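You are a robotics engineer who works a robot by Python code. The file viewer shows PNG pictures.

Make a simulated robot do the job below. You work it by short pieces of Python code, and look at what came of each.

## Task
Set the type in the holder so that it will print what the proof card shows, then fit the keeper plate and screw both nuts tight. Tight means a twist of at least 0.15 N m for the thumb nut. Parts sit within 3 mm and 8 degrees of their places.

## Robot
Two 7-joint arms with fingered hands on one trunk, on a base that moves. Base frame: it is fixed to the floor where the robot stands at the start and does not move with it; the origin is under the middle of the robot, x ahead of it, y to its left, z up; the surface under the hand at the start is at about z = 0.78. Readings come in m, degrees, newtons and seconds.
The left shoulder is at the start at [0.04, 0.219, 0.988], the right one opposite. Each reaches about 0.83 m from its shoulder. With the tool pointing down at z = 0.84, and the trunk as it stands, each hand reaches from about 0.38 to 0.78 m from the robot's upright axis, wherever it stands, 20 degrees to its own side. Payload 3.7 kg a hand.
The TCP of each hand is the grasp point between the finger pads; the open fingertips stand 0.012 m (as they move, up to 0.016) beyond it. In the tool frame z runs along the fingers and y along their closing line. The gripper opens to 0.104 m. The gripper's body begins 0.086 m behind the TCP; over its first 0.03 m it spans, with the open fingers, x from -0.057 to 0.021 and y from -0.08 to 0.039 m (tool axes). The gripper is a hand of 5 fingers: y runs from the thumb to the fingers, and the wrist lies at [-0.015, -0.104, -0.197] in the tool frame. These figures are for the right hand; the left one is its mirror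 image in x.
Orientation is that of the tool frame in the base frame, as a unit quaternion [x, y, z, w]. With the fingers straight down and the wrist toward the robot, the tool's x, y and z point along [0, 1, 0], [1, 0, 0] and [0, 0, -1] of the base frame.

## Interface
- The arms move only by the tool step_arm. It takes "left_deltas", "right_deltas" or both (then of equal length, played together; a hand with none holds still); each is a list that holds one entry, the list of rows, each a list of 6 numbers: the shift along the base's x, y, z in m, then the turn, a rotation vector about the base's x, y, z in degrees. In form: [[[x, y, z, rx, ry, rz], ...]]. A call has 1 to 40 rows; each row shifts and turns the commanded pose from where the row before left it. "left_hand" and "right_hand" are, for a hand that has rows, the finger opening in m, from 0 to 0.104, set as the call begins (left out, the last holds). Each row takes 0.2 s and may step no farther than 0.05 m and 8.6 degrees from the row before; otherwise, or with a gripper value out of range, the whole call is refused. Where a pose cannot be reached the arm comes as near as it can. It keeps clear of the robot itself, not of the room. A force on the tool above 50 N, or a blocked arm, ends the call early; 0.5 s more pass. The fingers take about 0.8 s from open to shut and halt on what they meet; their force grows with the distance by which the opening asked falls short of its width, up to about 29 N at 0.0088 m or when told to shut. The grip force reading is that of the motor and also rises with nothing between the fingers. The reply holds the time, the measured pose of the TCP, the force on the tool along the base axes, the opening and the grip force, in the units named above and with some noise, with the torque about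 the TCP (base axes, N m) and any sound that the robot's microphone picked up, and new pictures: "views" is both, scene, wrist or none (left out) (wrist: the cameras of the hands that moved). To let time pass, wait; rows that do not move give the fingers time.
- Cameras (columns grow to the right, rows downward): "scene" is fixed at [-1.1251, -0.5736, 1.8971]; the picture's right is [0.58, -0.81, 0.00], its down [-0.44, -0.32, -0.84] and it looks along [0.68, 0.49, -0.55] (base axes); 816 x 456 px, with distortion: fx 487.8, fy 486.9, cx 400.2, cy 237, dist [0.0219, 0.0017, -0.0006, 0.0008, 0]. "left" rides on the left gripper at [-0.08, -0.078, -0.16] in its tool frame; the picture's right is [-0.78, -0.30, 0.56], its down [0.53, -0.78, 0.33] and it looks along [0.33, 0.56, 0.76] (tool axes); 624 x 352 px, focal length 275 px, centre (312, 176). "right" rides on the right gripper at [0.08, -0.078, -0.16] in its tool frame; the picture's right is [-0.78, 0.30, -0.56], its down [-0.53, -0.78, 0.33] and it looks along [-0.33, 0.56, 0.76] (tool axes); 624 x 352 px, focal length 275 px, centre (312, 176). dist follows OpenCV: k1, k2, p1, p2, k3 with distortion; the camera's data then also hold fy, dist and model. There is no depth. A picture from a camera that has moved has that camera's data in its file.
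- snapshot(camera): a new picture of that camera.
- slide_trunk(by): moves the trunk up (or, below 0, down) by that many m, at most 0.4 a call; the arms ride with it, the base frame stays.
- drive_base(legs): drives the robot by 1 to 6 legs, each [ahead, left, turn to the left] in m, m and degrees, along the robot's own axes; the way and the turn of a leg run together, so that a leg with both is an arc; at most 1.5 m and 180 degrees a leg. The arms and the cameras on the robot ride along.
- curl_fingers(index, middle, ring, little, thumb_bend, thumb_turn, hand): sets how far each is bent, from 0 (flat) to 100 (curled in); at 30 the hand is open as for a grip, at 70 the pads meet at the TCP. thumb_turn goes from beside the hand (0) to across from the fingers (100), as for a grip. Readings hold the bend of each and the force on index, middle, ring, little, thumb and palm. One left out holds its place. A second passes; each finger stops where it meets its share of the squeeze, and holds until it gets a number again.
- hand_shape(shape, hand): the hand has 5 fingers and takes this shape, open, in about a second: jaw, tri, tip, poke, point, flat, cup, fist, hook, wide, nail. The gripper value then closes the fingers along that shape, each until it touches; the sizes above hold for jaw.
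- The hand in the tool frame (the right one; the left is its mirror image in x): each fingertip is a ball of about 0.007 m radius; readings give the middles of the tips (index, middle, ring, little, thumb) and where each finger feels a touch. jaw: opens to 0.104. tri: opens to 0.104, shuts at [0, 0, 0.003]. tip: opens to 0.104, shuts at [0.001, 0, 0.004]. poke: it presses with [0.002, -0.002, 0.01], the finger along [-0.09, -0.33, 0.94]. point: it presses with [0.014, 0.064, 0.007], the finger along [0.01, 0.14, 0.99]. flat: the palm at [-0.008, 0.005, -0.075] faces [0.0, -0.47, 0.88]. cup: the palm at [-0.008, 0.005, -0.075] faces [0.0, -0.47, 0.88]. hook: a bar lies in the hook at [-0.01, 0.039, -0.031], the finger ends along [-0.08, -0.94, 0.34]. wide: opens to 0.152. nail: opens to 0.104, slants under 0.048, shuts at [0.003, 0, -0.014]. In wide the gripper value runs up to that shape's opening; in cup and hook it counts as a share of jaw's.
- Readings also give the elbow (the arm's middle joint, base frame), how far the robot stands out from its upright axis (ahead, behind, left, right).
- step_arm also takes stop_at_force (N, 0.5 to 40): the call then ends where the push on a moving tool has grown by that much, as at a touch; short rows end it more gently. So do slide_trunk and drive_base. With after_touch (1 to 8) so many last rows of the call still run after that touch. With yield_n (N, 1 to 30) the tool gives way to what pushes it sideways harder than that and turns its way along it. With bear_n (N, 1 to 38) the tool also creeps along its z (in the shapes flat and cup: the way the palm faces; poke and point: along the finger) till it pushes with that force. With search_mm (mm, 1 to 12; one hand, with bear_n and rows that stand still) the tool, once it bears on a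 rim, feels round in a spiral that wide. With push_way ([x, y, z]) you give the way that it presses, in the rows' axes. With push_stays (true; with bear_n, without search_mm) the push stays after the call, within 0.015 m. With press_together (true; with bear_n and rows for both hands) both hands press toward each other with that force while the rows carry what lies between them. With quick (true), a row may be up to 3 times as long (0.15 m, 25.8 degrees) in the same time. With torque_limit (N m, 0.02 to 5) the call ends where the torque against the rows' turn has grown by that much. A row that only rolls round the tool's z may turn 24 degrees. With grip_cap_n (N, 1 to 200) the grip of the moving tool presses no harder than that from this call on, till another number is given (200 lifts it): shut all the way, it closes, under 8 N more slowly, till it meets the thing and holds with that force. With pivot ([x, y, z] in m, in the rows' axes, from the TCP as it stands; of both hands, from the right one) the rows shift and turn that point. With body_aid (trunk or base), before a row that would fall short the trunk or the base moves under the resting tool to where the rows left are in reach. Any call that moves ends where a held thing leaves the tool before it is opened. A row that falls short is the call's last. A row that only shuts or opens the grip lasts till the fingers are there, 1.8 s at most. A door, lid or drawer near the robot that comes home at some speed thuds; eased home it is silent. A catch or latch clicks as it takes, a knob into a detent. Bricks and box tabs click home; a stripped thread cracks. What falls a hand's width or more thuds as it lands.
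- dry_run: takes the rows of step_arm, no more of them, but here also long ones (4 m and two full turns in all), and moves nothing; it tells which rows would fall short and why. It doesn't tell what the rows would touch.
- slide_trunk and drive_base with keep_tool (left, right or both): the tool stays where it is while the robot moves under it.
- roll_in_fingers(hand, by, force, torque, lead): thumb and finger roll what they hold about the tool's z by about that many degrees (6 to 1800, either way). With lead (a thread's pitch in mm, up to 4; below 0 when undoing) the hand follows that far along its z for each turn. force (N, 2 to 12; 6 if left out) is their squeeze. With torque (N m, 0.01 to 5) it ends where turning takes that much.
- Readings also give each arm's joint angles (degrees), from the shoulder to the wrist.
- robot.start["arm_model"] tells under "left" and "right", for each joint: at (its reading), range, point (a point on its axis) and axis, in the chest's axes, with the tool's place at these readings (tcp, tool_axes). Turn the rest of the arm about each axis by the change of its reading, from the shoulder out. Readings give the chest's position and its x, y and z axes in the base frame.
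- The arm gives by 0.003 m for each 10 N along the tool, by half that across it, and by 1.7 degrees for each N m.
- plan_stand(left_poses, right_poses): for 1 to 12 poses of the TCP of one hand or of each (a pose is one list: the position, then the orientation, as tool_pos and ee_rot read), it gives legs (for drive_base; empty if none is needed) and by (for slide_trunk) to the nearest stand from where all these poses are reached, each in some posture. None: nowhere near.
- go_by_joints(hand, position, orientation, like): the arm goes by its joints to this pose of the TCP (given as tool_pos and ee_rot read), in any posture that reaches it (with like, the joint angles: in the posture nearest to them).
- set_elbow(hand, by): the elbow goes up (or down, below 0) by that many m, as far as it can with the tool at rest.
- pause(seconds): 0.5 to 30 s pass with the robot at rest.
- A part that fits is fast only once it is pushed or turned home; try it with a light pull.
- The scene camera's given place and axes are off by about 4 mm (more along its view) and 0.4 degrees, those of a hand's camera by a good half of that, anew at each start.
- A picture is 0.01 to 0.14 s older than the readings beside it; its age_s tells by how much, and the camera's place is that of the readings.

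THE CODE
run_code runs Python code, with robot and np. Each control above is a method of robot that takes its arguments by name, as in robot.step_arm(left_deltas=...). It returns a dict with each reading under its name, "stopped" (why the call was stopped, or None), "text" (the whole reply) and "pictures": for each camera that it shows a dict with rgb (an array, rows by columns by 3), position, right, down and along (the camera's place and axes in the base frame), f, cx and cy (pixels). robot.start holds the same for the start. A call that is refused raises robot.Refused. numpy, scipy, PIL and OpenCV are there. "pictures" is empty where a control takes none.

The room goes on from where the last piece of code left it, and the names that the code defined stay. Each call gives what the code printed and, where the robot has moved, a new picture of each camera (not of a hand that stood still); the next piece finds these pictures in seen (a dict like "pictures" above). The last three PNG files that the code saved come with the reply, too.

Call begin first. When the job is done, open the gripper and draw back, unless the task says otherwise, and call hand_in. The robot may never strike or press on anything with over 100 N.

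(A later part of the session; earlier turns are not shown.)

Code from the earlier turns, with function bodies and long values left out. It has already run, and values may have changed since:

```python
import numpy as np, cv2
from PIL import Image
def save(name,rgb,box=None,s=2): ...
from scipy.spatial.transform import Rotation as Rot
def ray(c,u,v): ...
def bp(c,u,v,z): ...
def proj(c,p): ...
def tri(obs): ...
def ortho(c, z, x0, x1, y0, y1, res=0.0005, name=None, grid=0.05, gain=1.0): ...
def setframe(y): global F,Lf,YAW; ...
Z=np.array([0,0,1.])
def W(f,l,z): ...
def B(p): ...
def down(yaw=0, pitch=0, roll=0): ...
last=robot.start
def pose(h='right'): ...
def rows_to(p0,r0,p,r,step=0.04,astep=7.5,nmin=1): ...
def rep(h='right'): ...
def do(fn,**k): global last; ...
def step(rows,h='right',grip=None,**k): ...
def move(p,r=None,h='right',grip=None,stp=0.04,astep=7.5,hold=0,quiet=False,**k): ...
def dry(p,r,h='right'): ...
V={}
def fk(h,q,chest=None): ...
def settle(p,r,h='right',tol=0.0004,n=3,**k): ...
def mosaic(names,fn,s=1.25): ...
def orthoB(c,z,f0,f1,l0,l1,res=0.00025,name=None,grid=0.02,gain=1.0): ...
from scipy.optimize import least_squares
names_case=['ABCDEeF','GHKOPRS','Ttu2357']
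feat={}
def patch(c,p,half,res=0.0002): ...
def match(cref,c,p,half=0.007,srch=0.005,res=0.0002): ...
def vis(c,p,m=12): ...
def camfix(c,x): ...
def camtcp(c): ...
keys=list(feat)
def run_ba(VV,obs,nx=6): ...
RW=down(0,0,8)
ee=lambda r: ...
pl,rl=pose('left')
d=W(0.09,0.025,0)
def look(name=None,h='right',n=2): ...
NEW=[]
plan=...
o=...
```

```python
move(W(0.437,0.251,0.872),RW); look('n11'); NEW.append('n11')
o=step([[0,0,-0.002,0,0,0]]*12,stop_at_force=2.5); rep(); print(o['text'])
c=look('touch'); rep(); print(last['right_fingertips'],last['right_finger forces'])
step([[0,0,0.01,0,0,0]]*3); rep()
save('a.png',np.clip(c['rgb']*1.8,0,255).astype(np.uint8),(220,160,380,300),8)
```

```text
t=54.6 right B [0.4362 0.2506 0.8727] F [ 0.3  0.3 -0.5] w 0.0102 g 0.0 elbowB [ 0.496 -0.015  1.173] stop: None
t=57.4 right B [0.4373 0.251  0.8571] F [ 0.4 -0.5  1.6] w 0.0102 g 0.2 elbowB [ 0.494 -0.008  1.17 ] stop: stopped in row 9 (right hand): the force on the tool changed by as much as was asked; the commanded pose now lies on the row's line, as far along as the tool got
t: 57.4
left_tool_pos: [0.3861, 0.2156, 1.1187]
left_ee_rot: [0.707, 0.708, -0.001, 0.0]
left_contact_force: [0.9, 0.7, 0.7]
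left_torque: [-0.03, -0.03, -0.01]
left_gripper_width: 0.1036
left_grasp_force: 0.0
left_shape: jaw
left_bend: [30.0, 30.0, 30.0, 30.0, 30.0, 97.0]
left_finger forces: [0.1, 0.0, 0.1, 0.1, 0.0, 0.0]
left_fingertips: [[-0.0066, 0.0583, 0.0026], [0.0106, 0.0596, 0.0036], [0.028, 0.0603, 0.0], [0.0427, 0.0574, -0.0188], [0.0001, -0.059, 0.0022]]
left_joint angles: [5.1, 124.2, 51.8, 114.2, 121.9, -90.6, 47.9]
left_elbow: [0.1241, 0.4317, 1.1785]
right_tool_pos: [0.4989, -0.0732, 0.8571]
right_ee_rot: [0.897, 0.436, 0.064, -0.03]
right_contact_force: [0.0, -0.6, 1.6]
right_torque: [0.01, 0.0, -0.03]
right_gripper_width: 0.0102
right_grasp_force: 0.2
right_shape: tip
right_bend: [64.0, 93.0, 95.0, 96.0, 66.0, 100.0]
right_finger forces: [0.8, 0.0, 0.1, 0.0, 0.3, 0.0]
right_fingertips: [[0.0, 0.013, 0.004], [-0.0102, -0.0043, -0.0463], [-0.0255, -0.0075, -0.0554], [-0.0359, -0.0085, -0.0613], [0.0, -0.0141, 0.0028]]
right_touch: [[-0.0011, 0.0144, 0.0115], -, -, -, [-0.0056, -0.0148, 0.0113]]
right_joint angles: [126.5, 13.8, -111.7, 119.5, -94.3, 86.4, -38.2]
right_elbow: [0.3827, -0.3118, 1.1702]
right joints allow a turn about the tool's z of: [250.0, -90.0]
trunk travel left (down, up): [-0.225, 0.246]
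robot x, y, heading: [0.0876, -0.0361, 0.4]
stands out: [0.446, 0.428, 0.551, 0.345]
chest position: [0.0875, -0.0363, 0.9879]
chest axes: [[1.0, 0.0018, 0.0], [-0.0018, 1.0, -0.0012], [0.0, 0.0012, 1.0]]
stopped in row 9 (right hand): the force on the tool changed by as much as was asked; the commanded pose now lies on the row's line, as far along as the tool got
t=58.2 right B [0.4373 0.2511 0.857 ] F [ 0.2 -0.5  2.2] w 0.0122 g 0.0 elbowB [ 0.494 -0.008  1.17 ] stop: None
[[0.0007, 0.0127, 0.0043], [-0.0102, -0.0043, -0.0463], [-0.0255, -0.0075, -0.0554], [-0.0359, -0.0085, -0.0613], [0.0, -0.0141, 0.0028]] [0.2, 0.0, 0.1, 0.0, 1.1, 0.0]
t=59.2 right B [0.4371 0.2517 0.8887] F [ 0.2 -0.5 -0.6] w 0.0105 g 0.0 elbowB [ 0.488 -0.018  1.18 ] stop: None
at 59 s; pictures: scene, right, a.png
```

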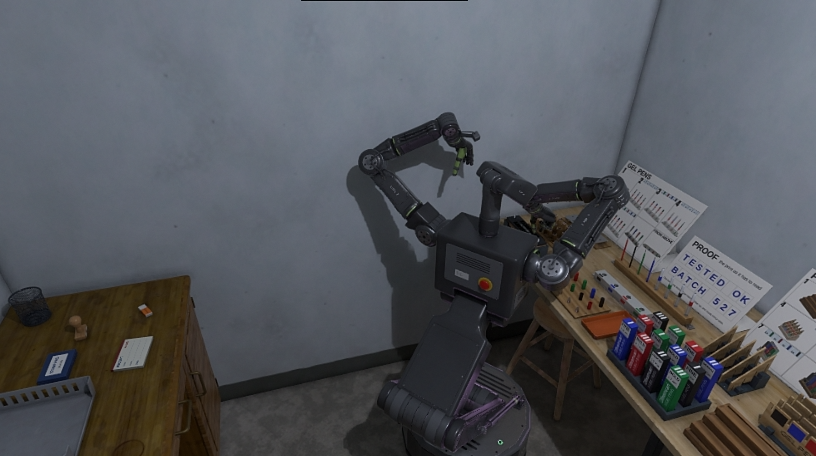

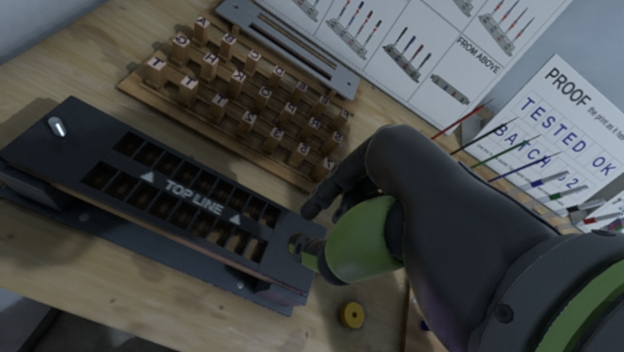

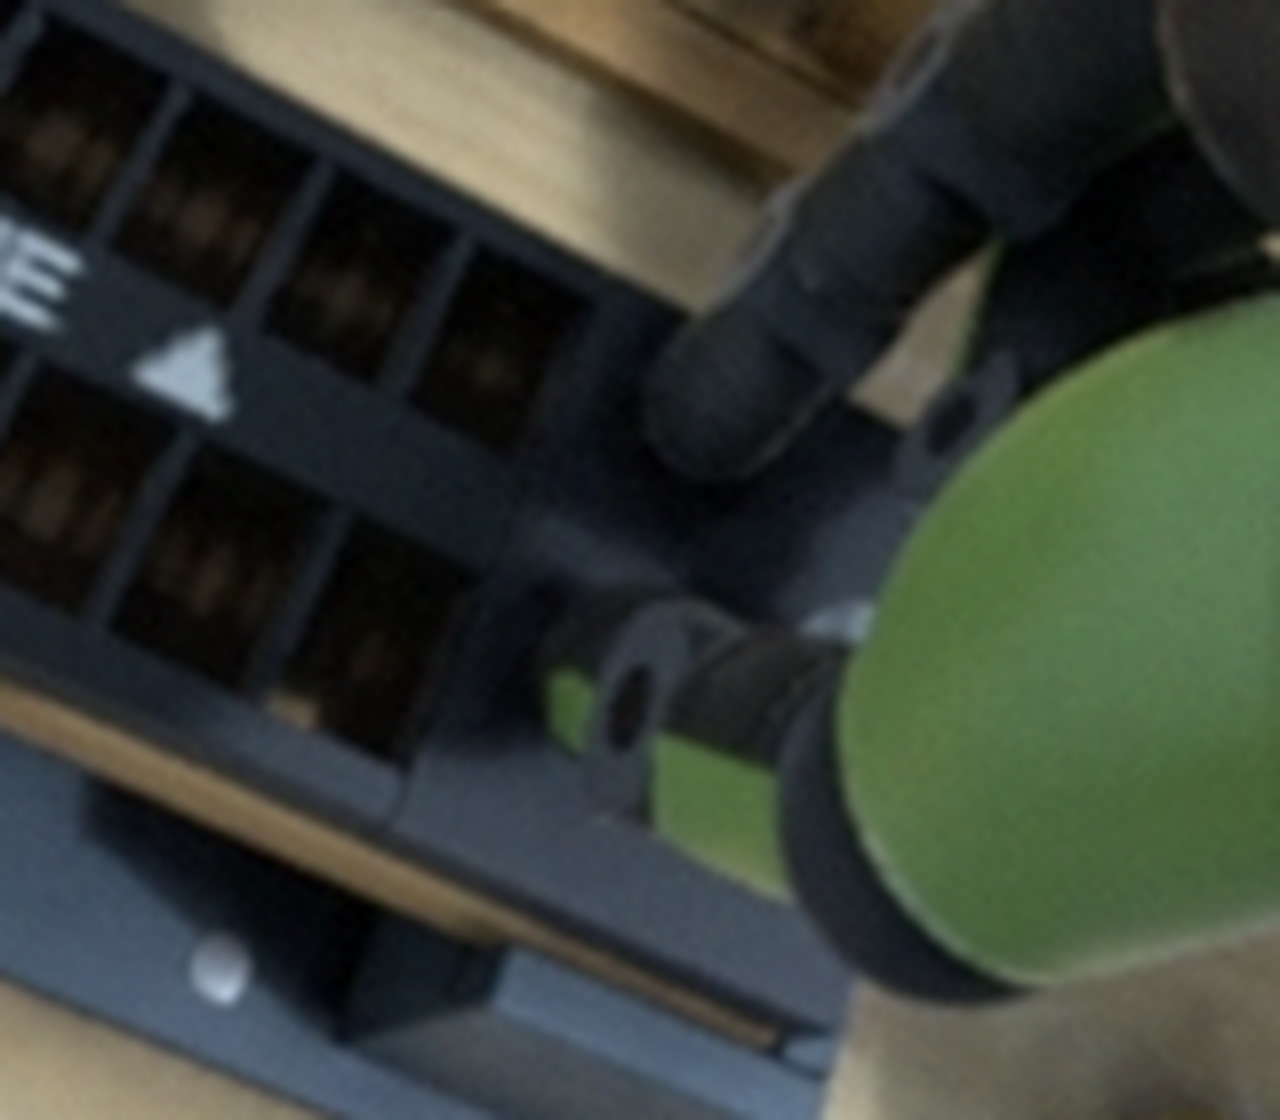

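```python
NEW.append('touch')
for k in feat:
    feat[k][2]=0.8455 if len(k)>1 else 0.821
    feat[k][0]-=0.001
def vis(c,p,m=12):
    u,v=proj(c,W(*p)); return m<u<278 and m<v<352-m or (m<u<330 and m<v<135)
def dist(c,p): return np.linalg.norm(c['position']-W(*p))
def score(c,p):
    d=c['position']-W(*p); return np.linalg.norm(d)/(d[2]/np.linalg.norm(d))
obs=[];REF={}
for k,p in feat.items():
    cand=[n for n in NEW if vis(V[n],p,20)]
    ref=min(cand,key=lambda n:score(V[n],p)); REF[k]=ref
    for n in NEW:
        if not vis(V[n],p): continue
        q,s=(p,1) if n==ref else match(V[ref],V[n],p,srch=0.006)
        if s>0.75: obs.append((k,n,proj(V[n],W(*q))))
print(len(obs),REF)
def viewfix(c,y):
    d=dict(c); d['position']=c['position']+y[:3]; r=Rot.from_rotvec(y[3:6])
    for a in ('right','down','along'): d[a]=r.apply(c[a])
    return d
def run_ba2(VV,obs,names,sp=0.0007,sr=0.1):
    nv=len(names)
    ki=np.array([keys.index(o[0]) for o in obs]);ni=np.array([names.index(o[1]) for o in obs]);UV=np.array([o[2] for o in obs])
    def res(x):
        Y=x[6:6+6*nv].reshape(-1,6);X=x[6+6*nv:].reshape(-1,3);Xw=X[:,:1]*F+X[:,1:2]*Lf+X[:,2:]*Z
        r=np.zeros_like(UV)
        for j,n in enumerate(names):
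            m=ni==j
            if m.any(): r[m]=proj(viewfix(camfix(VV[n],x[:6]),Y[j]),Xw[ki[m]])-UV[m]
        return np.r_[r.ravel()/0.2,x[:3]/0.003,x[3:6]/0.005,(Y[:,:3]/sp).ravel(),(Y[:,3:]/np.radians(sr)).ravel(),(X[:21,2]-X[:21,2].mean())/0.0002,(X[21:25,2]-0.8458)/0.0004]
    x0=np.r_[np.zeros(6+6*nv),np.ravel([feat[k] for k in keys])]
    return least_squares(res,x0,loss='soft_l1',f_scale=2,x_scale=0.001)
for VV in (V,{n:camtcp(V[n]) for n in V}):
    s=run_ba2(VV,obs,NEW); nv=len(NEW); r=s.fun[:2*len(obs)].reshape(-1,2)*0.2
    print('cost',s.cost,'rms',r.std(),np.round(s.x[:3]*1000,2),np.round(np.degrees(s.x[3:6]),3))
    Y=s.x[6:6+6*nv].reshape(-1,6)
    print(np.round(np.c_[Y[:,:3]*1000,np.degrees(Y[:,3:])],2))
    print(np.round(s.x[6+6*nv:].reshape(-1,3)[[0,3,6,14,17,20,21,22]],4))
for n in NEW:
    c=V[n]; Rt=c['fk'][1]; print(n,np.round(c['tr'].inv().apply(c['position']-c['tp'])*1000,1),np.round(Rt.T@(c['position']-c['fk'][0])*1000,1),np.round(c['tr'].inv().apply(c['along']),4))
```

```text
200 {'A': 'n1', 'B': 'n1', 'C': 'n0', 'D': 'n0', 'E': 'n0', 'e': 'n2', 'F': 'n7', 'G': 'n2', 'H': 'n2', 'K': 'n2', 'O': 'n0', 'P': 'n0', 'R': 'n2', 'S': 'n2', 'T': 'n1', 't': 'n2', 'u': 'n2', '2': 'n2', '3': 'n2', '5': 'n0', '7': 'n2', 'triL': 'n7', 'triR': 'touch', 'txt1': 'touch', 'txt2': 'touch'}
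cost 26.155822723687145 rms 0.041938716452543295 [ 0.16  0.69 -2.2 ] [0.034 0.204 0.025]
[[ 0.53  0.09  0.06 -0.04 -0.03  0.05]
 [-0.14 -0.13 -0.78 -0.02  0.04  0.02]
 [ 0.25  0.36 -0.54  0.06 -0.01 -0.07]
 [ 1.13 -0.29 -0.11 -0.02 -0.15  0.06]
 [-0.42  0.57 -0.4   0.04  0.06  0.02]
 [-0.24 -0.23  0.41 -0.05  0.02 -0.15]
 [-0.   -0.56 -0.02 -0.05  0.02 -0.07]
 [ 0.59 -1.13 -0.2  -0.04  0.04  0.14]
 [-0.87  0.63  0.48  0.02 -0.02  0.04]
 [-0.74  0.17  0.8  -0.01 -0.01  0.07]
 [-0.09 -0.2  -0.5   0.04  0.06 -0.05]
 [ 0.23 -0.07  0.54 -0.02 -0.1   0.  ]
 [-0.13  0.64 -0.73  0.07  0.02 -0.1 ]]
[[0.6394 0.4304 0.8202]
 [0.6407 0.3291 0.8204]
 [0.6433 0.2255 0.8203]
 [0.5509 0.4304 0.8204]
 [0.5511 0.3299 0.8203]
 [0.5509 0.227  0.8203]
 [0.4357 0.3633 0.8459]
 [0.4337 0.2934 0.8458]]
cost 30.479922165253836 rms 0.04338099796908457 [-2.85  1.63 -3.82] [0.016 0.225 0.128]
[[ 0.29 -0.73 -0.13 -0.1  -0.01  0.03]
 [-0.29  0.3  -0.95  0.02  0.05  0.03]
 [ 0.41  0.63 -1.05  0.09 -0.   -0.07]
 [ 0.63  0.32 -0.01  0.03 -0.12  0.07]
 [-0.01  0.96  0.25  0.03  0.02  0.02]
 [-0.59  0.11  0.5  -0.03  0.03 -0.16]
 [ 0.33 -0.38 -0.04 -0.04 -0.01 -0.07]
 [-0.46 -1.37  0.75 -0.06  0.06  0.13]
 [ 0.36  0.48 -1.2   0.03  0.01  0.03]
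 [ 0.44 -0.32 -0.06 -0.01 -0.01  0.07]
 [-0.91  0.4  -0.01  0.04  0.06 -0.05]
 [-0.14 -0.3   0.49 -0.03 -0.09 -0.  ]
 [-0.17 -0.33  0.86  0.01 -0.01 -0.11]]
[[0.6373 0.433  0.8202]
 [0.6384 0.3317 0.8203]
 [0.6408 0.2281 0.8203]
 [0.5488 0.4331 0.8203]
 [0.5488 0.3326 0.8203]
 [0.5485 0.2298 0.8203]
 [0.4335 0.3662 0.8458]
 [0.4314 0.2963 0.8458]]
n0 [  78.4  -77.1 -160.4] [  79.6  -76.6 -159.5] [-0.333   0.553   0.7637]
n1 [  80.   -78.2 -160.7] [  80.6  -75.7 -160.5] [-0.3337  0.5562  0.761 ]
n2 [  79.9  -77.6 -159.1] [  79.4  -76.  -160.2] [-0.335   0.5583  0.7591]
n3 [  79.7  -78.8 -160.8] [  79.5  -77.8 -160. ] [-0.3351  0.5545  0.7618]
n4 [  80.3  -77.1 -160.3] [  80.4  -76.  -158.9] [-0.3348  0.5569  0.7601]
n5 [  79.   -79.7 -160.5] [  80.3  -77.7 -158.6] [-0.332   0.5579  0.7606]
n6 [  80.   -77.4 -161. ] [  81.   -77.5 -159.5] [-0.3316  0.5548  0.763 ]
n7 [  78.2  -78.2 -160.7] [  81.2  -78.2 -159.3] [-0.3345  0.5534  0.7627]
n8 [  79.7  -77.  -157.8] [  80.1  -76.9 -158. ] [-0.337   0.5554  0.7602]
n9 [  79.5  -76.4 -159.5] [  80.5  -76.8 -158.2] [-0.3326  0.555   0.7624]
n10 [  79.3  -78.6 -161.1] [  79.9  -77.6 -159.5] [-0.3324  0.5578  0.7606]
n11 [  78.7  -77.7 -160.6] [  79.5  -77.4 -159. ] [-0.3342  0.5541  0.7625]
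touch [  78.6  -76.9 -162.6] [  80.1  -76.7 -160.7] [-0.3345  0.5557  0.7612]
at 59 s; pictures: none, as the robot has not moved
```

```python
s=run_ba2(V,obs,NEW); nv=len(NEW)
XM=s.x[:6].copy(); Y=s.x[6:6+6*nv].reshape(-1,6); XF=s.x[6+6*nv:].reshape(-1,3)
CV={n:viewfix(camfix(V[n],XM),Y[j]) for j,n in enumerate(NEW)}
def avg_ortho(cs,z,f0,f1,l0,l1,res,name=None,gain=1.0,grid=0.01):
    fs=f1-res*np.arange(int(round((f1-f0)/res)));ls=l1-res*np.arange(int(round((l1-l0)/res)))
    X,Yy=np.meshgrid(fs,ls,indexing='ij');Pp=X[...,None]*F+Yy[...,None]*Lf+z*Z
    acc=0;ws=0
    for c in cs:
        uv=proj(c,Pp).astype(np.float32);u,v=uv[...,0],uv[...,1]
        im=cv2.remap(c['rgb'],u,v,cv2.INTER_CUBIC).astype(float)
        m=((u>2)&(v>2)&(v<349)&((u<280)|((u<340)&(v<130))))
        d=c['position']-Pp;dn=np.linalg.norm(d,axis=-1);w=m*(d[...,2]/dn/dn*0.2)**6
        acc=acc+im*w[...,None];ws=ws+w
    im=np.clip(acc/(ws[...,None]+1e-9)*gain,0,255).astype(np.uint8)
    raw=im.copy()
    if grid:
        for x in np.arange(np.ceil(f0/grid)*grid,f1,grid):
            r=int(round((f1-x)/res)); cv2.putText(im,'%.3f'%x,(2,r+4),0,0.4,(255,255,0),1)
            for y in np.arange(np.ceil(l0/grid)*grid,l1,grid):
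                cv2.drawMarker(im,(int(round((l1-y)/res)),r),(0,255,255),cv2.MARKER_CROSS,5,1)
        for y in np.arange(np.ceil(l0/grid)*grid,l1,grid):
            cv2.putText(im,'%.3f'%y,(int(round((l1-y)/res))-20,12),0,0.4,(255,255,0),1)
    if name: Image.fromarray(im).save(name)
    return raw
HZ=0.8458;TZ=0.8203
HI=avg_ortho([CV[n] for n in ['n5','n6','n7','n8','n9','n10','n11','touch']],HZ,0.395,0.475,0.21,0.45,0.00016,'a.png',2.5)
CI=avg_ortho([CV[n] for n in NEW[:9]],TZ,0.53,0.66,0.21,0.45,0.00016,'b.png',1.7)
# camera in tool frame
Mt=np.mean([np.array([V[n]['tr'].inv().apply(V[n][a]) for a in ('right','down','along')]).T for n in NEW],0)
Mt=Rot.from_matrix(Mt).as_matrix(); pt=np.mean([V[n]['tr'].inv().apply(V[n]['position']-V[n]['tp']) for n in NEW],0)
print(pt,Mt)
CT=camfix(dict(position=pt,right=Mt[:,0],down=Mt[:,1],along=Mt[:,2],f=275.3,cx=312.,cy=176.),XM)
print(CT['position'])
c=V['n2']; im=cv2.resize(np.clip(c['rgb'][160:300,240:380]*2.0,0,255).astype(np.uint8),None,fx=8,fy=8,interpolation=cv2.INTER_CUBIC)
for t in c['tips'][[0,4]]:
    u,v=proj(CT,t); rr=275.3*0.007/((t-CT['position'])@CT['along'])
    cv2.circle(im,(int((u-240+0.5)*8),int((v-160+0.5)*8)),int(rr*8),(255,0,0),1)
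Image.fromarray(im).save('c.png'); print(c['tips'])
```

```text
[ 0.07932787 -0.07775436 -0.16039533] [[-0.77617922 -0.53486545 -0.3338634 ]
 [ 0.29632321 -0.77683581  0.55562459]
 [-0.55654144  0.33233278  0.76145686]]
[ 0.07956928 -0.07946529 -0.16192863]
[[ 0.0013  0.0119  0.0034]
 [-0.0102 -0.0043 -0.0463]
 [-0.0255 -0.0075 -0.0554]
 [-0.0359 -0.0085 -0.0613]
 [ 0.     -0.0141  0.0028]]
at 59 s; pictures: a.png, b.png, c.png
```

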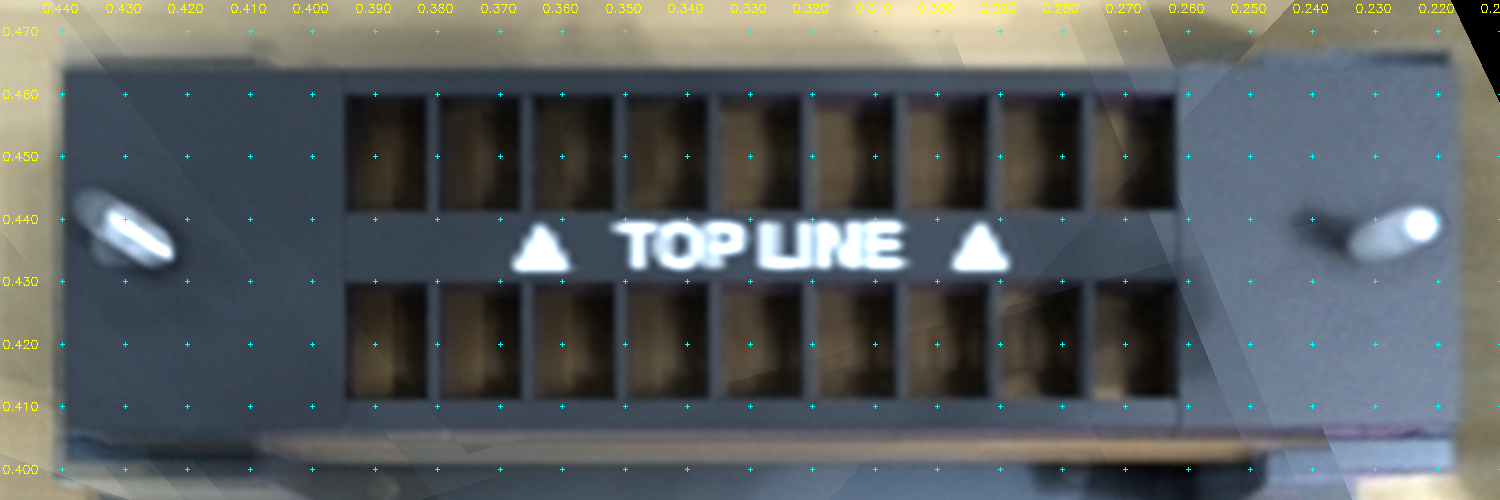

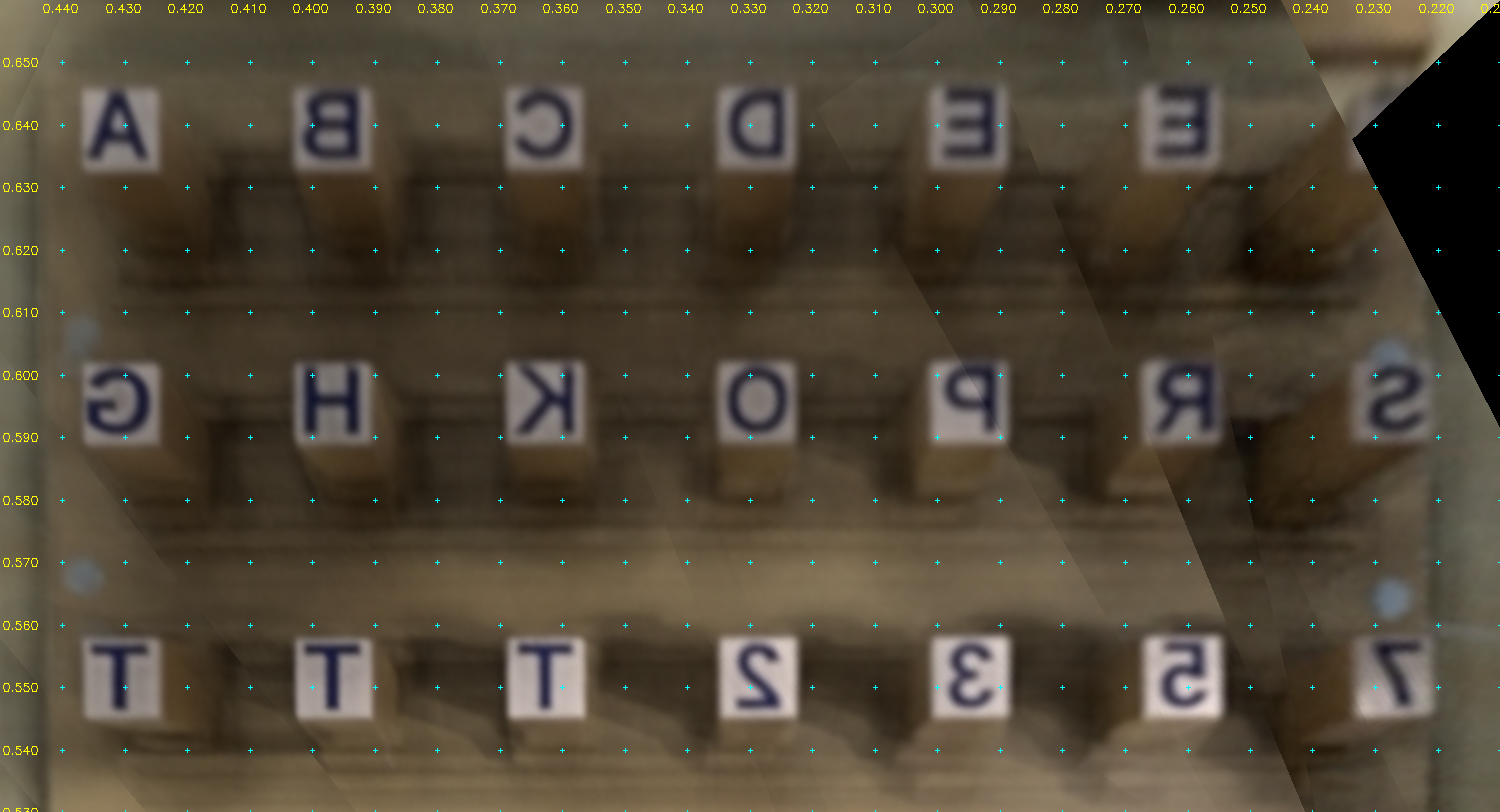

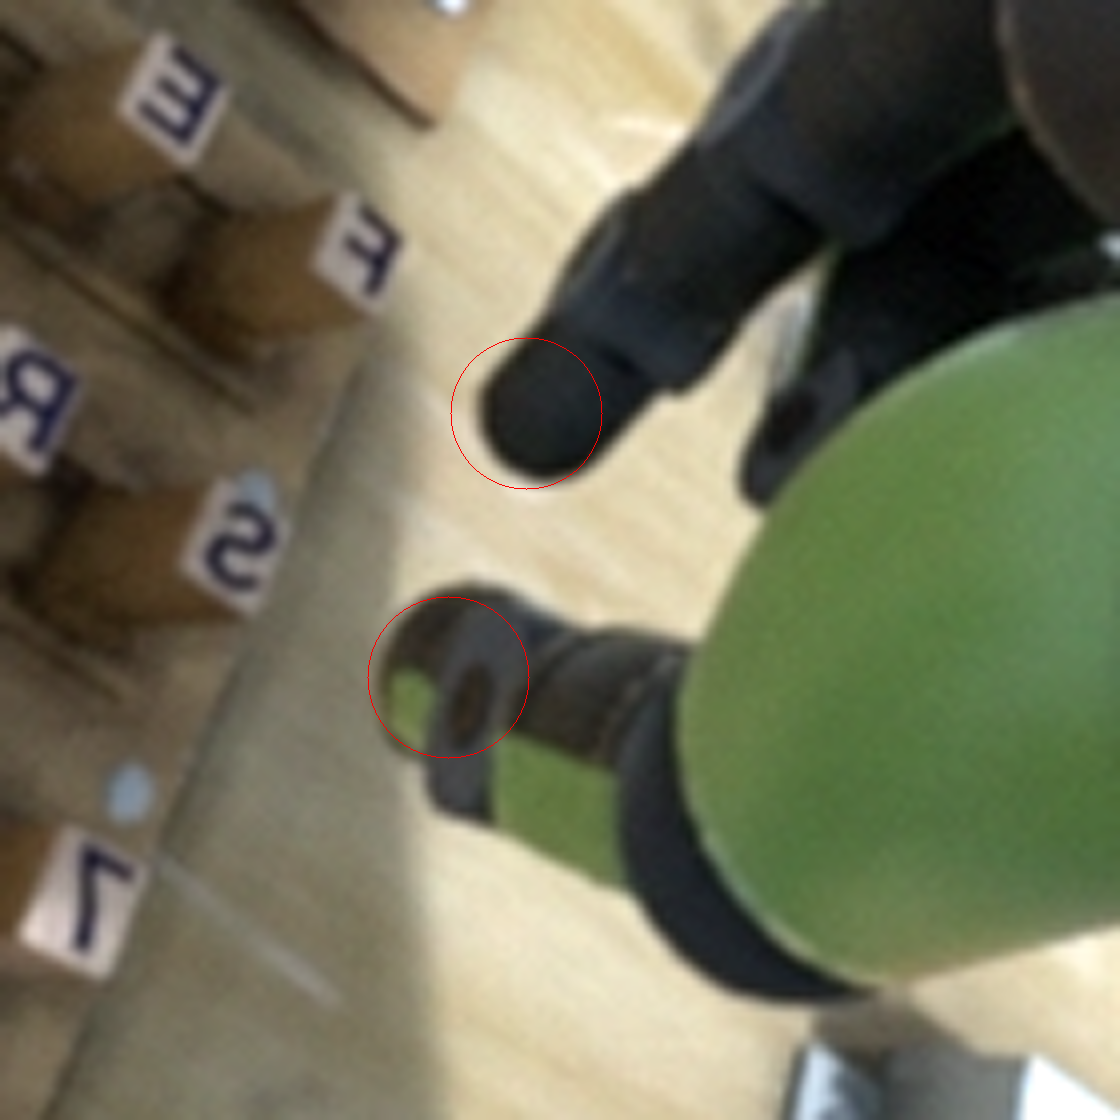

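```python
RES=0.00016
def crop(img,f1,l1,p,hf,hl):
    # resample template at res 0.0002 from averaged ortho
    nf=int(round(2*hf/0.0002));nl=int(round(2*hl/0.0002))
    fs=p[0]+hf-0.0002*np.arange(nf);ls=p[1]+hl-0.0002*np.arange(nl)
    X,Yy=np.meshgrid((f1-fs)/RES,(l1-ls)/RES,indexing='ij')
    return cv2.remap(img,Yy.astype(np.float32),X.astype(np.float32),cv2.INTER_LINEAR).astype(np.float32)
HI=avg_ortho([CV[n] for n in ['n5','n6','n7','n8','n9','n10','n11','touch']],HZ,0.395,0.475,0.21,0.45,RES,None,1.0)
CI=avg_ortho([CV[n] for n in NEW[:9]],TZ,0.53,0.66,0.21,0.45,RES,None,1.0)
# type centres from edges
def edges(prof,x0,x1):
    g=np.gradient(cv2.GaussianBlur(prof[None].astype(np.float32),(0,0),1.5)[0])
    out=[]
    for x,sg in ((x0,1),(x1,-1)):
        a=int(x-7);seg=np.clip(sg*g[a:a+15],0,None)**3; out.append(a+(seg*np.arange(15)).sum()/seg.sum())
    return out
TY={}
for i,row in enumerate(names_case):
    for j,ch in enumerate(row):
        f=0.6395-0.044*i;l=0.4305-0.03395*j
        r=(0.66-f)/RES;cc=(0.45-l)/RES;G=CI[...,2].astype(float)
        if ch!='F':
            sub=G[int(r-30):int(r+30)]; a,b=edges(np.percentile(sub,80,axis=0),cc-38,cc+38)
            sub=G[:,int(cc-34):int(cc+34)]; a2,b2=edges(np.percentile(sub,90,axis=1),r-41,r+41)
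            TY[ch]=np.array([0.66-(a2+b2)/2*RES,0.45-(a+b)/2*RES,TZ]); print(ch,np.round(TY[ch][:2]*1000,2),np.round([(b2-a2)*RES*1000,(b-a)*RES*1000],1))
G=HI[...,2].astype(float)-0.6*HI[...,0]
SO={}
for i in range(2):
    for j in range(9):
        f=0.4505-0.03*i;l=0.2684+0.01497*j
        r=(0.475-f)/RES;cc=(0.45-l)/RES
        a,b=edges(-G[int(r-40):int(r+40)].mean(0),cc-40,cc+40);a2,b2=edges(-G[:,int(cc-25):int(cc+25)].mean(1),r-58,r+58)
        SO[i,j]=np.array([0.475-(a2+b2)/2*RES,0.45-(a+b)/2*RES,HZ]);print(i,j,np.round(SO[i,j][:2]*1000,2),np.round([(b2-a2)*RES*1000,(b-a)*RES*1000],1))
Image.fromarray(np.clip(G*6,0,255).astype(np.uint8)).save('a.png')
```

```text
A [639.21 430.78] [13.1 12.2]
B [639.42 396.77] [13.1 12.5]
C [639.47 362.99] [13.1 12.3]
D [639.52 329.01] [13.2 12.5]
E [639.42 295.07] [13.2 12.4]
e [639.52 261.06] [13.4 12.7]
G [595.38 430.66] [13.  12.3]
H [595.45 396.81] [13.1 12.4]
K [595.57 362.78] [13.  12.5]
O [595.69 328.97] [13.  12.5]
P [595.66 294.93] [13.1 12.5]
R [595.63 260.91] [13.2 13. ]
S [595.4  227.28] [11.6 12.4]
T [551.55 430.49] [13.1 12.3]
t [551.57 396.61] [12.9 12.3]
u [551.66 362.67] [12.9 12.4]
2 [551.65 328.72] [12.8 12.4]
3 [551.74 294.77] [12.8 12.4]
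5 [551.78 260.75] [12.8 12.4]
7 [551.74 226.94] [12.9 12.2]
0 0 [450.67 268.32] [18.4 12.8]
0 1 [450.64 283.46] [18.4 12.4]
0 2 [450.6  298.47] [18.3 12.5]
0 3 [450.27 313.28] [19.2 12.3]
0 4 [450.46 328.3 ] [18.8 12.6]
0 5 [450.21 343.36] [19.3 12.7]
0 6 [450.57 358.29] [18.6 12.7]
0 7 [450.54 373.27] [18.6 12.8]
0 8 [450.51 388.37] [18.6 13. ]
1 0 [420.79 268.25] [18.8 12.9]
1 1 [420.73 283.45] [18.7 12.5]
1 2 [420.73 298.44] [18.8 12.5]
1 3 [420.67 313.16] [18.7 12.5]
1 4 [420.62 328.16] [18.7 12.7]
1 5 [420.55 343.22] [18.7 12.8]
1 6 [420.7  358.19] [19.  12.8]
1 7 [420.49 373.16] [18.7 12.8]
1 8 [420.45 388.24] [18.7 13. ]
at 59 s; pictures: a.png
```

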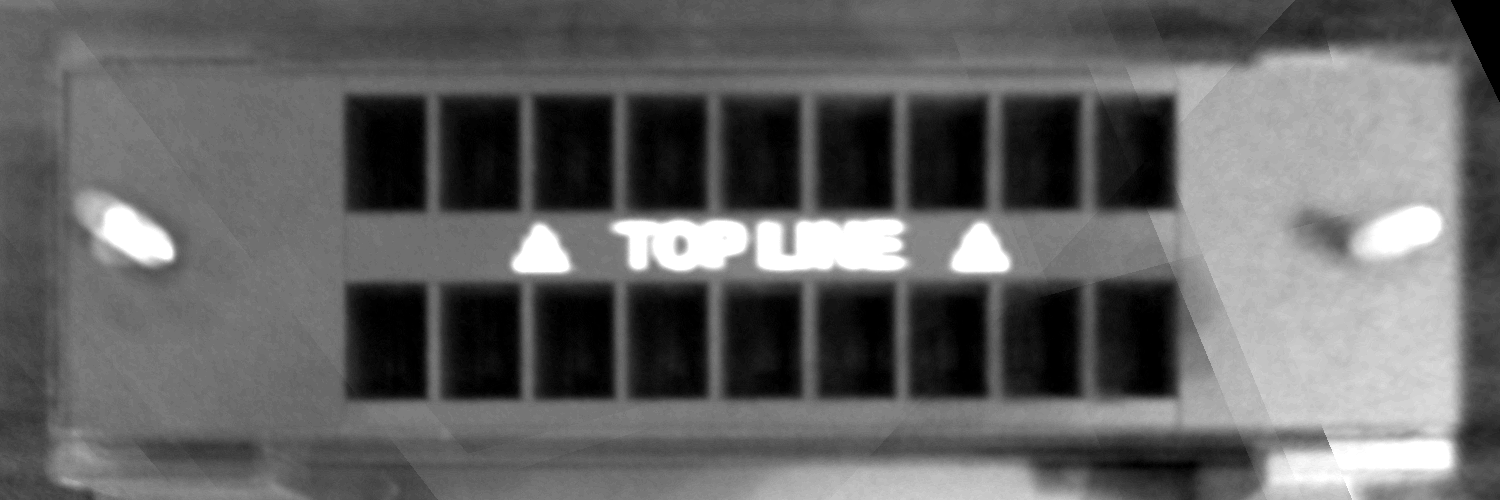

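```python
SO={(i,j):np.array([0.4506-0.03*i,0.2683+0.015*j,HZ]) for i in range(2) for j in range(9)}
TY['S']=np.array([0.5957,0.2269,TZ]);TY['F']=np.array([0.6396,0.2271,TZ])
def chan(im,k): 
    im=im.astype(np.float32); return im.mean(2) if k=='g' else im[...,2]-0.6*im[...,0]
FE={}
for ch,p in TY.items():
    if ch not in 'FS7': FE[ch]=dict(p=p,T=chan(crop(CI,0.66,0.45,p,0.007,0.007),'g'),k='g',hf=0.007,hl=0.007,s=0.15)
for nm,l in (('triL',0.3635),('triR',0.2932),('TOP',0.341),('LINE',0.317)):
    p=np.array([0.4355,l,HZ]);FE[nm]=dict(p=p,T=chan(crop(HI,0.475,0.45,p,0.005,0.009),'g'),k='g',hf=0.005,hl=0.009,s=0.15)
for j in range(10):
    for nm,f in (('far',0.459),('near',0.412)):
        p=np.array([f,0.2608+0.015*j,HZ]);FE[nm+str(j)]=dict(p=p,T=chan(crop(HI,0.475,0.45,p,0.004,0.006),'b'),k='b',hf=0.004,hl=0.006,s=0.5)
PLACED={};GONE=set()
TOPZ=HZ+0.023
def occluded(c,p,hf,hl):
    cb=B(c['position'])
    for so in PLACED:
        q=SO[so]
        for z in np.linspace(max(p[2],HZ)+0.0005,TOPZ,8):
            if z<=p[2]: continue
            x=p+(cb-p)*(z-p[2])/(cb[2]-p[2])
            if abs(x[0]-q[0])<0.0065+hf and abs(x[1]-q[1])<0.006+hl: return True
    return False
def ppatch(c,p,hf,hl,k):
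    return chan(orthoB(c,p[2],p[0]-hf,p[0]+hf,p[1]-hl,p[1]+hl,0.0002,grid=0),k)
def match2(c,fe,srch):
    I=ppatch(c,fe['p'],fe['hf']+srch,fe['hl']+srch,fe['k'])
    m=cv2.matchTemplate(I,fe['T'],cv2.TM_CCOEFF_NORMED);_,mx,_,(x,y)=cv2.minMaxLoc(m)
    if not(0<x<m.shape[1]-1 and 0<y<m.shape[0]-1): return None,0
    dx=(m[y,x-1]-m[y,x+1])/(2*(m[y,x-1]-2*m[y,x]+m[y,x+1]));dy=(m[y-1,x]-m[y+1,x])/(2*(m[y-1,x]-2*m[y,x]+m[y+1,x]))
    n=srch/0.0002
    return fe['p']+np.array([-(y+dy-n)*0.0002,-(x+dx-n)*0.0002,0]),mx
def vis2(c,p,m=12):
    u,v=proj(c,W(*p)); return (m<u<268 and m<v<352-m) or (m<u<295 and m<v<180) or (m<u<350 and m<v<125)
def localise(c0,verbose=False,srch0=0.004,sp=0.001):
    c1=camfix(c0,XM);c=c1;y=np.zeros(6)
    for it,srch in enumerate((srch0,0.0016)):
        ob=[]
        for nm,fe in FE.items():
            if nm in GONE or not vis2(c,fe['p']) or occluded(c,fe['p'],fe['hf'],fe['hl']): continue
            q,sc=match2(c,fe,srch)
            if sc>(0.8 if fe['k']=='b' else 0.75): ob.append((nm,W(*fe['p']),proj(c,W(*q)),fe['s']))
        if len(ob)<2: print('LOCALISE: few features',len(ob)); break
        Pw=np.array([o[1] for o in ob]);UV=np.array([o[2] for o in ob]);sg=np.array([o[3] for o in ob])[:,None]
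        def res(y): return np.r_[((proj(viewfix(c1,y),Pw)-UV)/sg).ravel(),y[:3]/sp,y[3:]/np.radians(0.12)]
        y=least_squares(res,y,loss='soft_l1',f_scale=1.5,x_scale=0.001).x; c=viewfix(c1,y)
    c['n']=len(ob)
    if len(ob)>=2:
        rr=np.linalg.norm(proj(c,Pw)-UV,axis=1); c['err']=np.median(rr)
        if verbose: print([(o[0],round(x,2)) for o,x in zip(ob,rr)])
    M=np.array([c['right'],c['down'],c['along']]).T;Mc=np.array([CT['right'],CT['down'],CT['along']]).T
    Rt=Rot.from_matrix(M@Mc.T); c['vr']=Rt; c['vp']=c['position']-Rt.apply(CT['position']); c['y']=y
    return c
CT['position']=CT['position']-0.0017*CT['right']
ct=localise(V['touch'],True); print(B(ct['vp']),B(V['touch']['tp']),ct['n'],ct['err'])
for n in NEW:
    c=localise(V[n]); print(n,c['n'],round(c['err'],2),np.round(B(c['vp']-c['tp'])*1000,1),np.round(B(c['position']-CV[n]['position'])*1000,2),np.round((c['vr']*c['tr'].inv()).as_rotvec(degrees=True),2))
```

```text
[('B', np.float64(0.05)), ('C', np.float64(0.11)), ('D', np.float64(0.07)), ('E', np.float64(0.14)), ('e', np.float64(0.14)), ('H', np.float64(0.08)), ('K', np.float64(0.06)), ('O', np.float64(0.09)), ('P', np.float64(0.04)), ('R', np.float64(0.03)), ('T', np.float64(0.03)), ('t', np.float64(0.09)), ('u', np.float64(0.08)), ('2', np.float64(0.02)), ('3', np.float64(0.04)), ('triL', np.float64(0.03)), ('triR', np.float64(0.04)), ('TOP', np.float64(0.04)), ('LINE', np.float64(0.06)), ('near1', np.float64(0.27)), ('far2', np.float64(0.14)), ('near2', np.float64(0.23)), ('far3', np.float64(0.13)), ('near3', np.float64(0.11)), ('far4', np.float64(0.31)), ('near4', np.float64(0.12)), ('far5', np.float64(0.18)), ('near5', np.float64(0.07)), ('far6', np.float64(0.03)), ('near6', np.float64(0.11)), ('far7', np.float64(0.14)), ('near7',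 np.float64(0.2)), ('far8', np.float64(0.23)), ('near8', np.float64(0.33)), ('far9', np.float64(0.41)), ('near9', np.float64(0.16))]
[0.43782644 0.24882709 0.85893681] [0.43726966 0.25107781 0.857     ] 36 0.09915027763669049
n0 14 0.03 [ 1.1 -1.6  0.5] [0.   0.07 0.01] [0.12 0.09 0.07]
n1 8 0.03 [ 0.1 -1.4  0.1] [-0.05 -0.01 -0.11] [-0.03 -0.03 -0.01]
n2 17 0.03 [ 1.  -0.6 -0.5] [ 0.03 -0.22  0.04] [-0.1  -0.04  0.07]
n3 24 0.1 [ 1.1 -0.5  1.3] [-0.3   0.09  0.06] [-0.07 -0.12 -0.04]
n4 16 0.06 [ 0.1 -0.6  0.9] [-0.06 -0.06 -0.02] [-0.08  0.02 -0.01]
n5 26 0.19 [ 0.  -2.4  1.6] [0.33 0.23 0.32] [-0.03 -0.02 -0.01]
n6 24 0.11 [ 1.2 -1.4  1.2] [0.19 0.01 0.16] [0.08 0.04 0.08]
n7 38 0.09 [ 1.  -2.8  1.2] [ 0.1  -0.01  0.01] [ 0.07  0.05 -0.05]
n8 31 0.09 [ 0.4 -1.3 -0.8] [-0.08 -0.03 -0.08] [-0.12  0.08 -0.06]
n9 29 0.13 [ 1.2 -1.1  0.5] [-0.1  -0.14 -0.11] [ 0.1  -0.09  0.06]
n10 39 0.13 [-0.1 -1.6  0.9] [-0.03 -0.02 -0.13] [ 0.   -0.12 -0.02]
n11 36 0.07 [ 0.7 -1.9  1.2] [-0.07 -0.14 -0.12] [ 0.06 -0.06 -0.  ]
touch 36 0.1 [ 0.6 -2.3  1.9] [-0.04 -0.03 -0.1 ] [ 0.02  0.04 -0.08]
at 59 s; pictures: none, as the robot has not moved
```

```python
import datetime; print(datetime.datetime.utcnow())
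CT['position']=CT['position']-0.0018*CT['along']
OFF=np.zeros(3)
def see(n=2):
    global OFF,cur
    c=localise(look(n=n)); cur=c
    if c['n']>=3: OFF=0.6*OFF+0.4*(c['vp']-c['tp'])
    return c
def goto(pb,r=None,**k):
    return move(W(*pb)-OFF,RW if r is None else r,quiet=True,**k)
def servo(pb,r=None,tol=0.00025,ztol=0.0006,n=6,verbose=True,rtol=0.25):
    r=RW if r is None else r
    for i in range(n):
        c=see(); e=np.array(pb)-B(c['vp']); rv=(r*c['vr'].inv()).as_rotvec(degrees=True)
        if verbose: print('  servo',i,'n',c['n'],'px',round(c.get('err',9),2),'e',np.round(e*1000,2),'r',np.round(rv,2))
        if c['n']<3: raise RuntimeError('lost')
        if max(abs(e[0]),abs(e[1]))<tol and abs(e[2])<ztol and np.linalg.norm(rv)<2*rtol: break
        if i==n-1: break
        if np.linalg.norm(rv)<rtol: rv=rv*0
        step([np.r_[W(*e),rv]])
    return c
p=TY['u']
goto([0.47,0.30,0.915],grip=0.024)
goto([p[0],p[1],0.88]); see(); goto([p[0],p[1],0.838])
c=servo([p[0],p[1],0.837])
print(last['right_fingertips'])
def zoom(c,name,box=(240,170,360,280),s=8,gain=2.0):
    save(name,np.clip(c['rgb']*gain,0,255).astype(np.uint8),box,s)
zoom(c,'a.png')
step([[0,0,-0.0095,0,0,0]]*2,stop_at_force=3); rep()
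c=servo([p[0],p[1],0.818]); zoom(c,'b.png'); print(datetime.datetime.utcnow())
```

```text
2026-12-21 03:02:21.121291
  servo 0 n 5 px 0.04 e [-0.54  0.27 -1.11] r [-0.1  -0.05 -0.1 ]
  servo 1 n 5 px 0.03 e [-0.17  0.18 -0.14] r [-0.04 -0.12 -0.11]
[[-0.0005, 0.0186, 0.0041], [-0.0102, -0.0043, -0.0463], [-0.0255, -0.0075, -0.0554], [-0.0359, -0.0085, -0.0613], [0.0002, -0.0202, 0.0024]]
t=65.5 right B [0.5483 0.3637 0.8204] F [ 0.9 -0.3  1.2] w 0.0208 g 0.0 elbowB [0.505 0.045 1.105] stop: None
  servo 0 n 6 px 0.05 e [ 1.38  1.64 -1.51] r [-0.09 -0.13 -0.07]
  servo 1 n 6 px 0.07 e [-0.89  0.17 -0.19] r [-0.09 -0.08 -0.1 ]
  servo 2 n 6 px 0.07 e [ 0.69 -0.2   0.54] r [-0.15 -0.15 -0.09]
  servo 3 n 6 px 0.06 e [-0.24  0.14  0.2 ] r [-0.25 -0.07 -0.07]
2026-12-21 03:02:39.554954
at 69 s; pictures: scene, right, a.png, b.png
```

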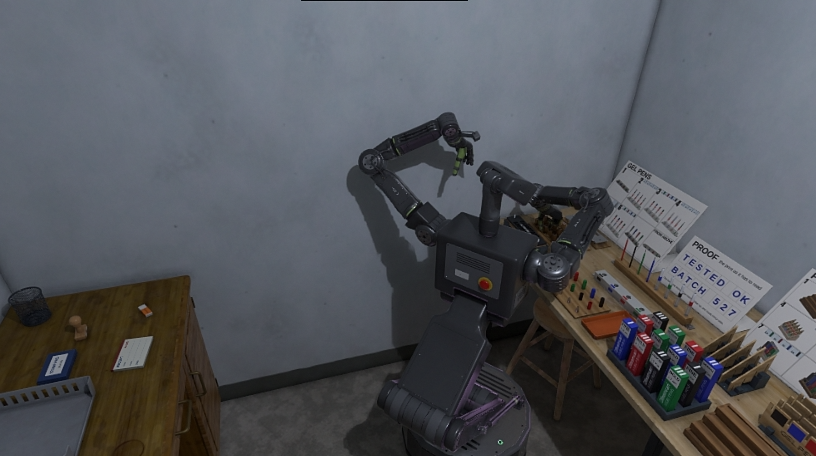

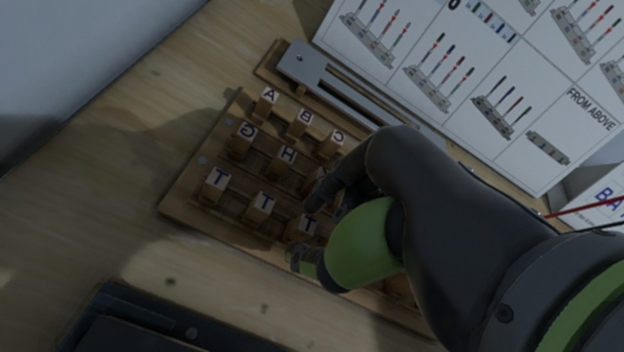

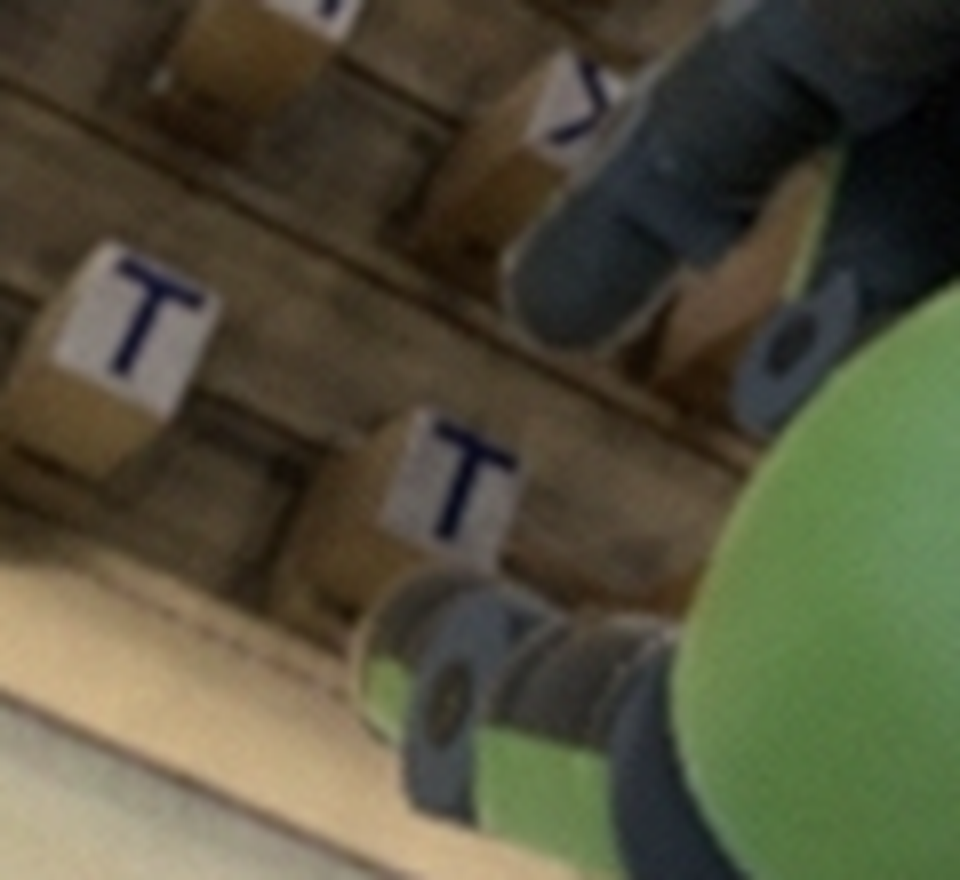

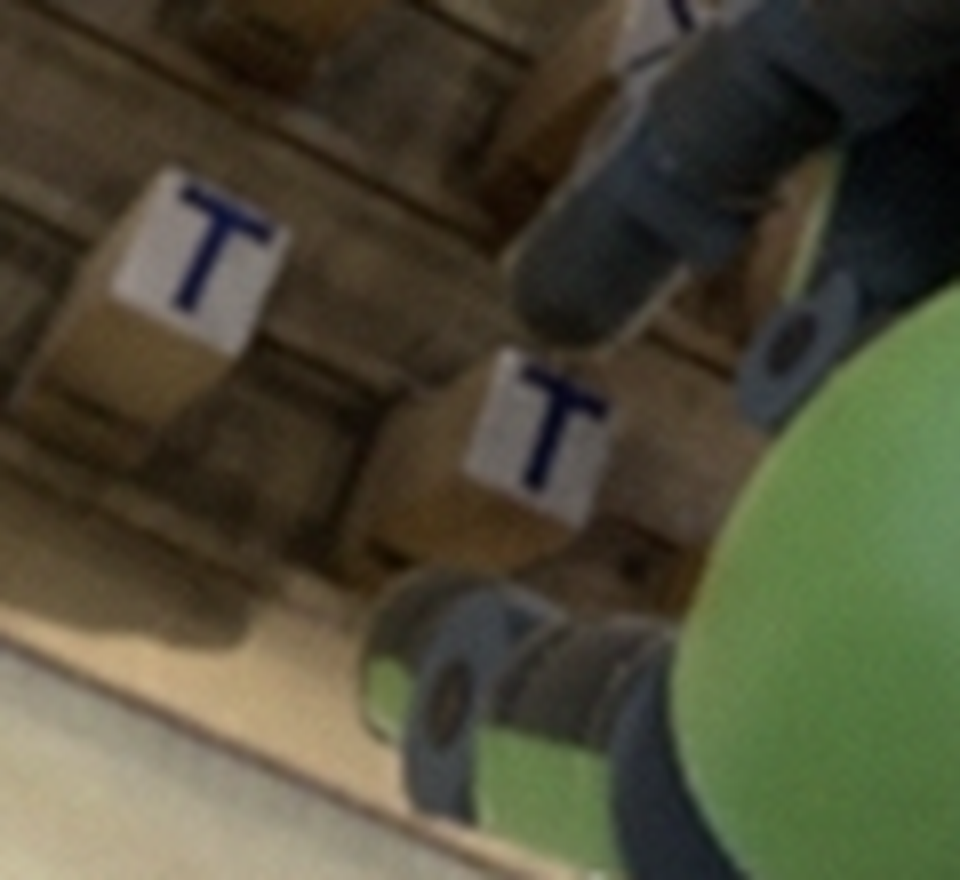

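```python
GONE.add('u')
c0=see(); q0,s0=match2(c0,FE['u'],0.003); print('before',np.round((q0-TY['u'])*1000,2),s0,B(c0['vp']))
o=step([[0]*6],grip=0.0,grip_cap_n=6); rep(); print(o['text'])
c1=see(); rep(); q1,s1=match2(c1,FE['u'],0.003); print('after',None if q1 is None else np.round((q1-TY['u'])*1000,2),s1,B(c1['vp']))
print(last['right_fingertips'],last.get('right_touch'),last['right_finger forces'])
zoom(c1,'a.png')
```

```text
before [ 0.07 -0.02  0.  ] 0.6961755752563477 [0.55188752 0.36251638 0.81778075]
t=70.8 right B [0.55   0.3637 0.8178] F [ 0.  -0.4  0.1] w 0.0071 g 5.9 elbowB [0.5   0.049 1.102] stop: None
t: 70.8
left_tool_pos: [0.3876, 0.2165, 1.1173]
left_ee_rot: [0.707, 0.708, -0.002, -0.001]
left_contact_force: [0.0, -0.4, 0.5]
left_mean force: [0.29, 0.18, -0.11]
left_torque: [0.01, -0.01, -0.01]
left_gripper_width: 0.1036
left_grasp_force: 0.1
left_shape: jaw
left_bend: [30.0, 30.0, 30.0, 30.0, 30.0, 97.0]
left_finger forces: [0.1, 0.1, 0.0, 0.0, 0.1, 0.0]
left_fingertips: [[-0.0066, 0.0583, 0.0026], [0.0106, 0.0596, 0.0036], [0.028, 0.0603, 0.0], [0.0427, 0.0574, -0.0188], [0.0001, -0.059, 0.0022]]
left_joint angles: [5.1, 124.2, 51.8, 114.3, 121.9, -90.5, 48.0]
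left_elbow: [0.1215, 0.4332, 1.1839]
right_tool_pos: [0.6572, -0.0543, 0.8178]
right_ee_rot: [0.898, 0.435, 0.062, -0.031]
right_contact_force: [-0.2, -0.3, 0.1]
right_mean force: [0.22, -0.16, 0.11]
right_torque: [0.02, -0.03, -0.05]
right_gripper_width: 0.0071
right_grasp_force: 5.9
right_shape: tip
right_bend: [66.0, 96.0, 98.0, 99.0, 66.0, 100.0]
right_finger forces: [5.9, 0.0, 0.0, 0.0, 5.7, 0.0]
right_fingertips: [[0.0021, 0.01, 0.0041], [-0.0089, -0.0034, -0.0527], [-0.0247, -0.0073, -0.0598], [-0.0363, -0.0073, -0.0662], [0.0001, -0.014, 0.0034]]
right_touch: [[0.0005, 0.0043, 0.0051], -, -, -, [0.0002, -0.0076, 0.0025]]
right_joint angles: [112.8, 6.5, -117.2, 83.7, -101.8, 77.2, -60.8]
right_elbow: [0.4233, -0.2705, 1.1023]
right joints allow a turn about the tool's z of: [70.0, -80.0]
trunk travel left (down, up): [-0.225, 0.246]
robot x, y, heading: [0.0876, -0.0361, 0.4]
stands out: [0.605, 0.428, 0.551, 0.306]
chest position: [0.0881, -0.0364, 0.989]
chest axes: [[1.0, 0.0018, -0.0007], [-0.0018, 1.0, -0.0014], [0.0007, 0.0014, 1.0]]
t=71.7 right B [0.5501 0.3638 0.8179] F [0.9 0.2 0.3] w 0.0058 g 5.7 elbowB [0.5   0.049 1.102] stop: None
after [-1.6  -0.26  0.  ] 0.4703195095062256 [0.55193485 0.36258243 0.81784528]
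[[0.0017, 0.0102, 0.005], [-0.0088, -0.0029, -0.0584], [-0.0252, -0.0046, -0.0646], [-0.0378, -0.0058, -0.0704], [0.0001, -0.014, 0.0034]] [[0.0016, 0.0048, 0.0043], None, None, None, [-0.0005, -0.0084, 0.0032]] [6.3, 0.0, 0.0, 0.0, 6.0, 0.0]
at 72 s; pictures: scene, right, a.png
```

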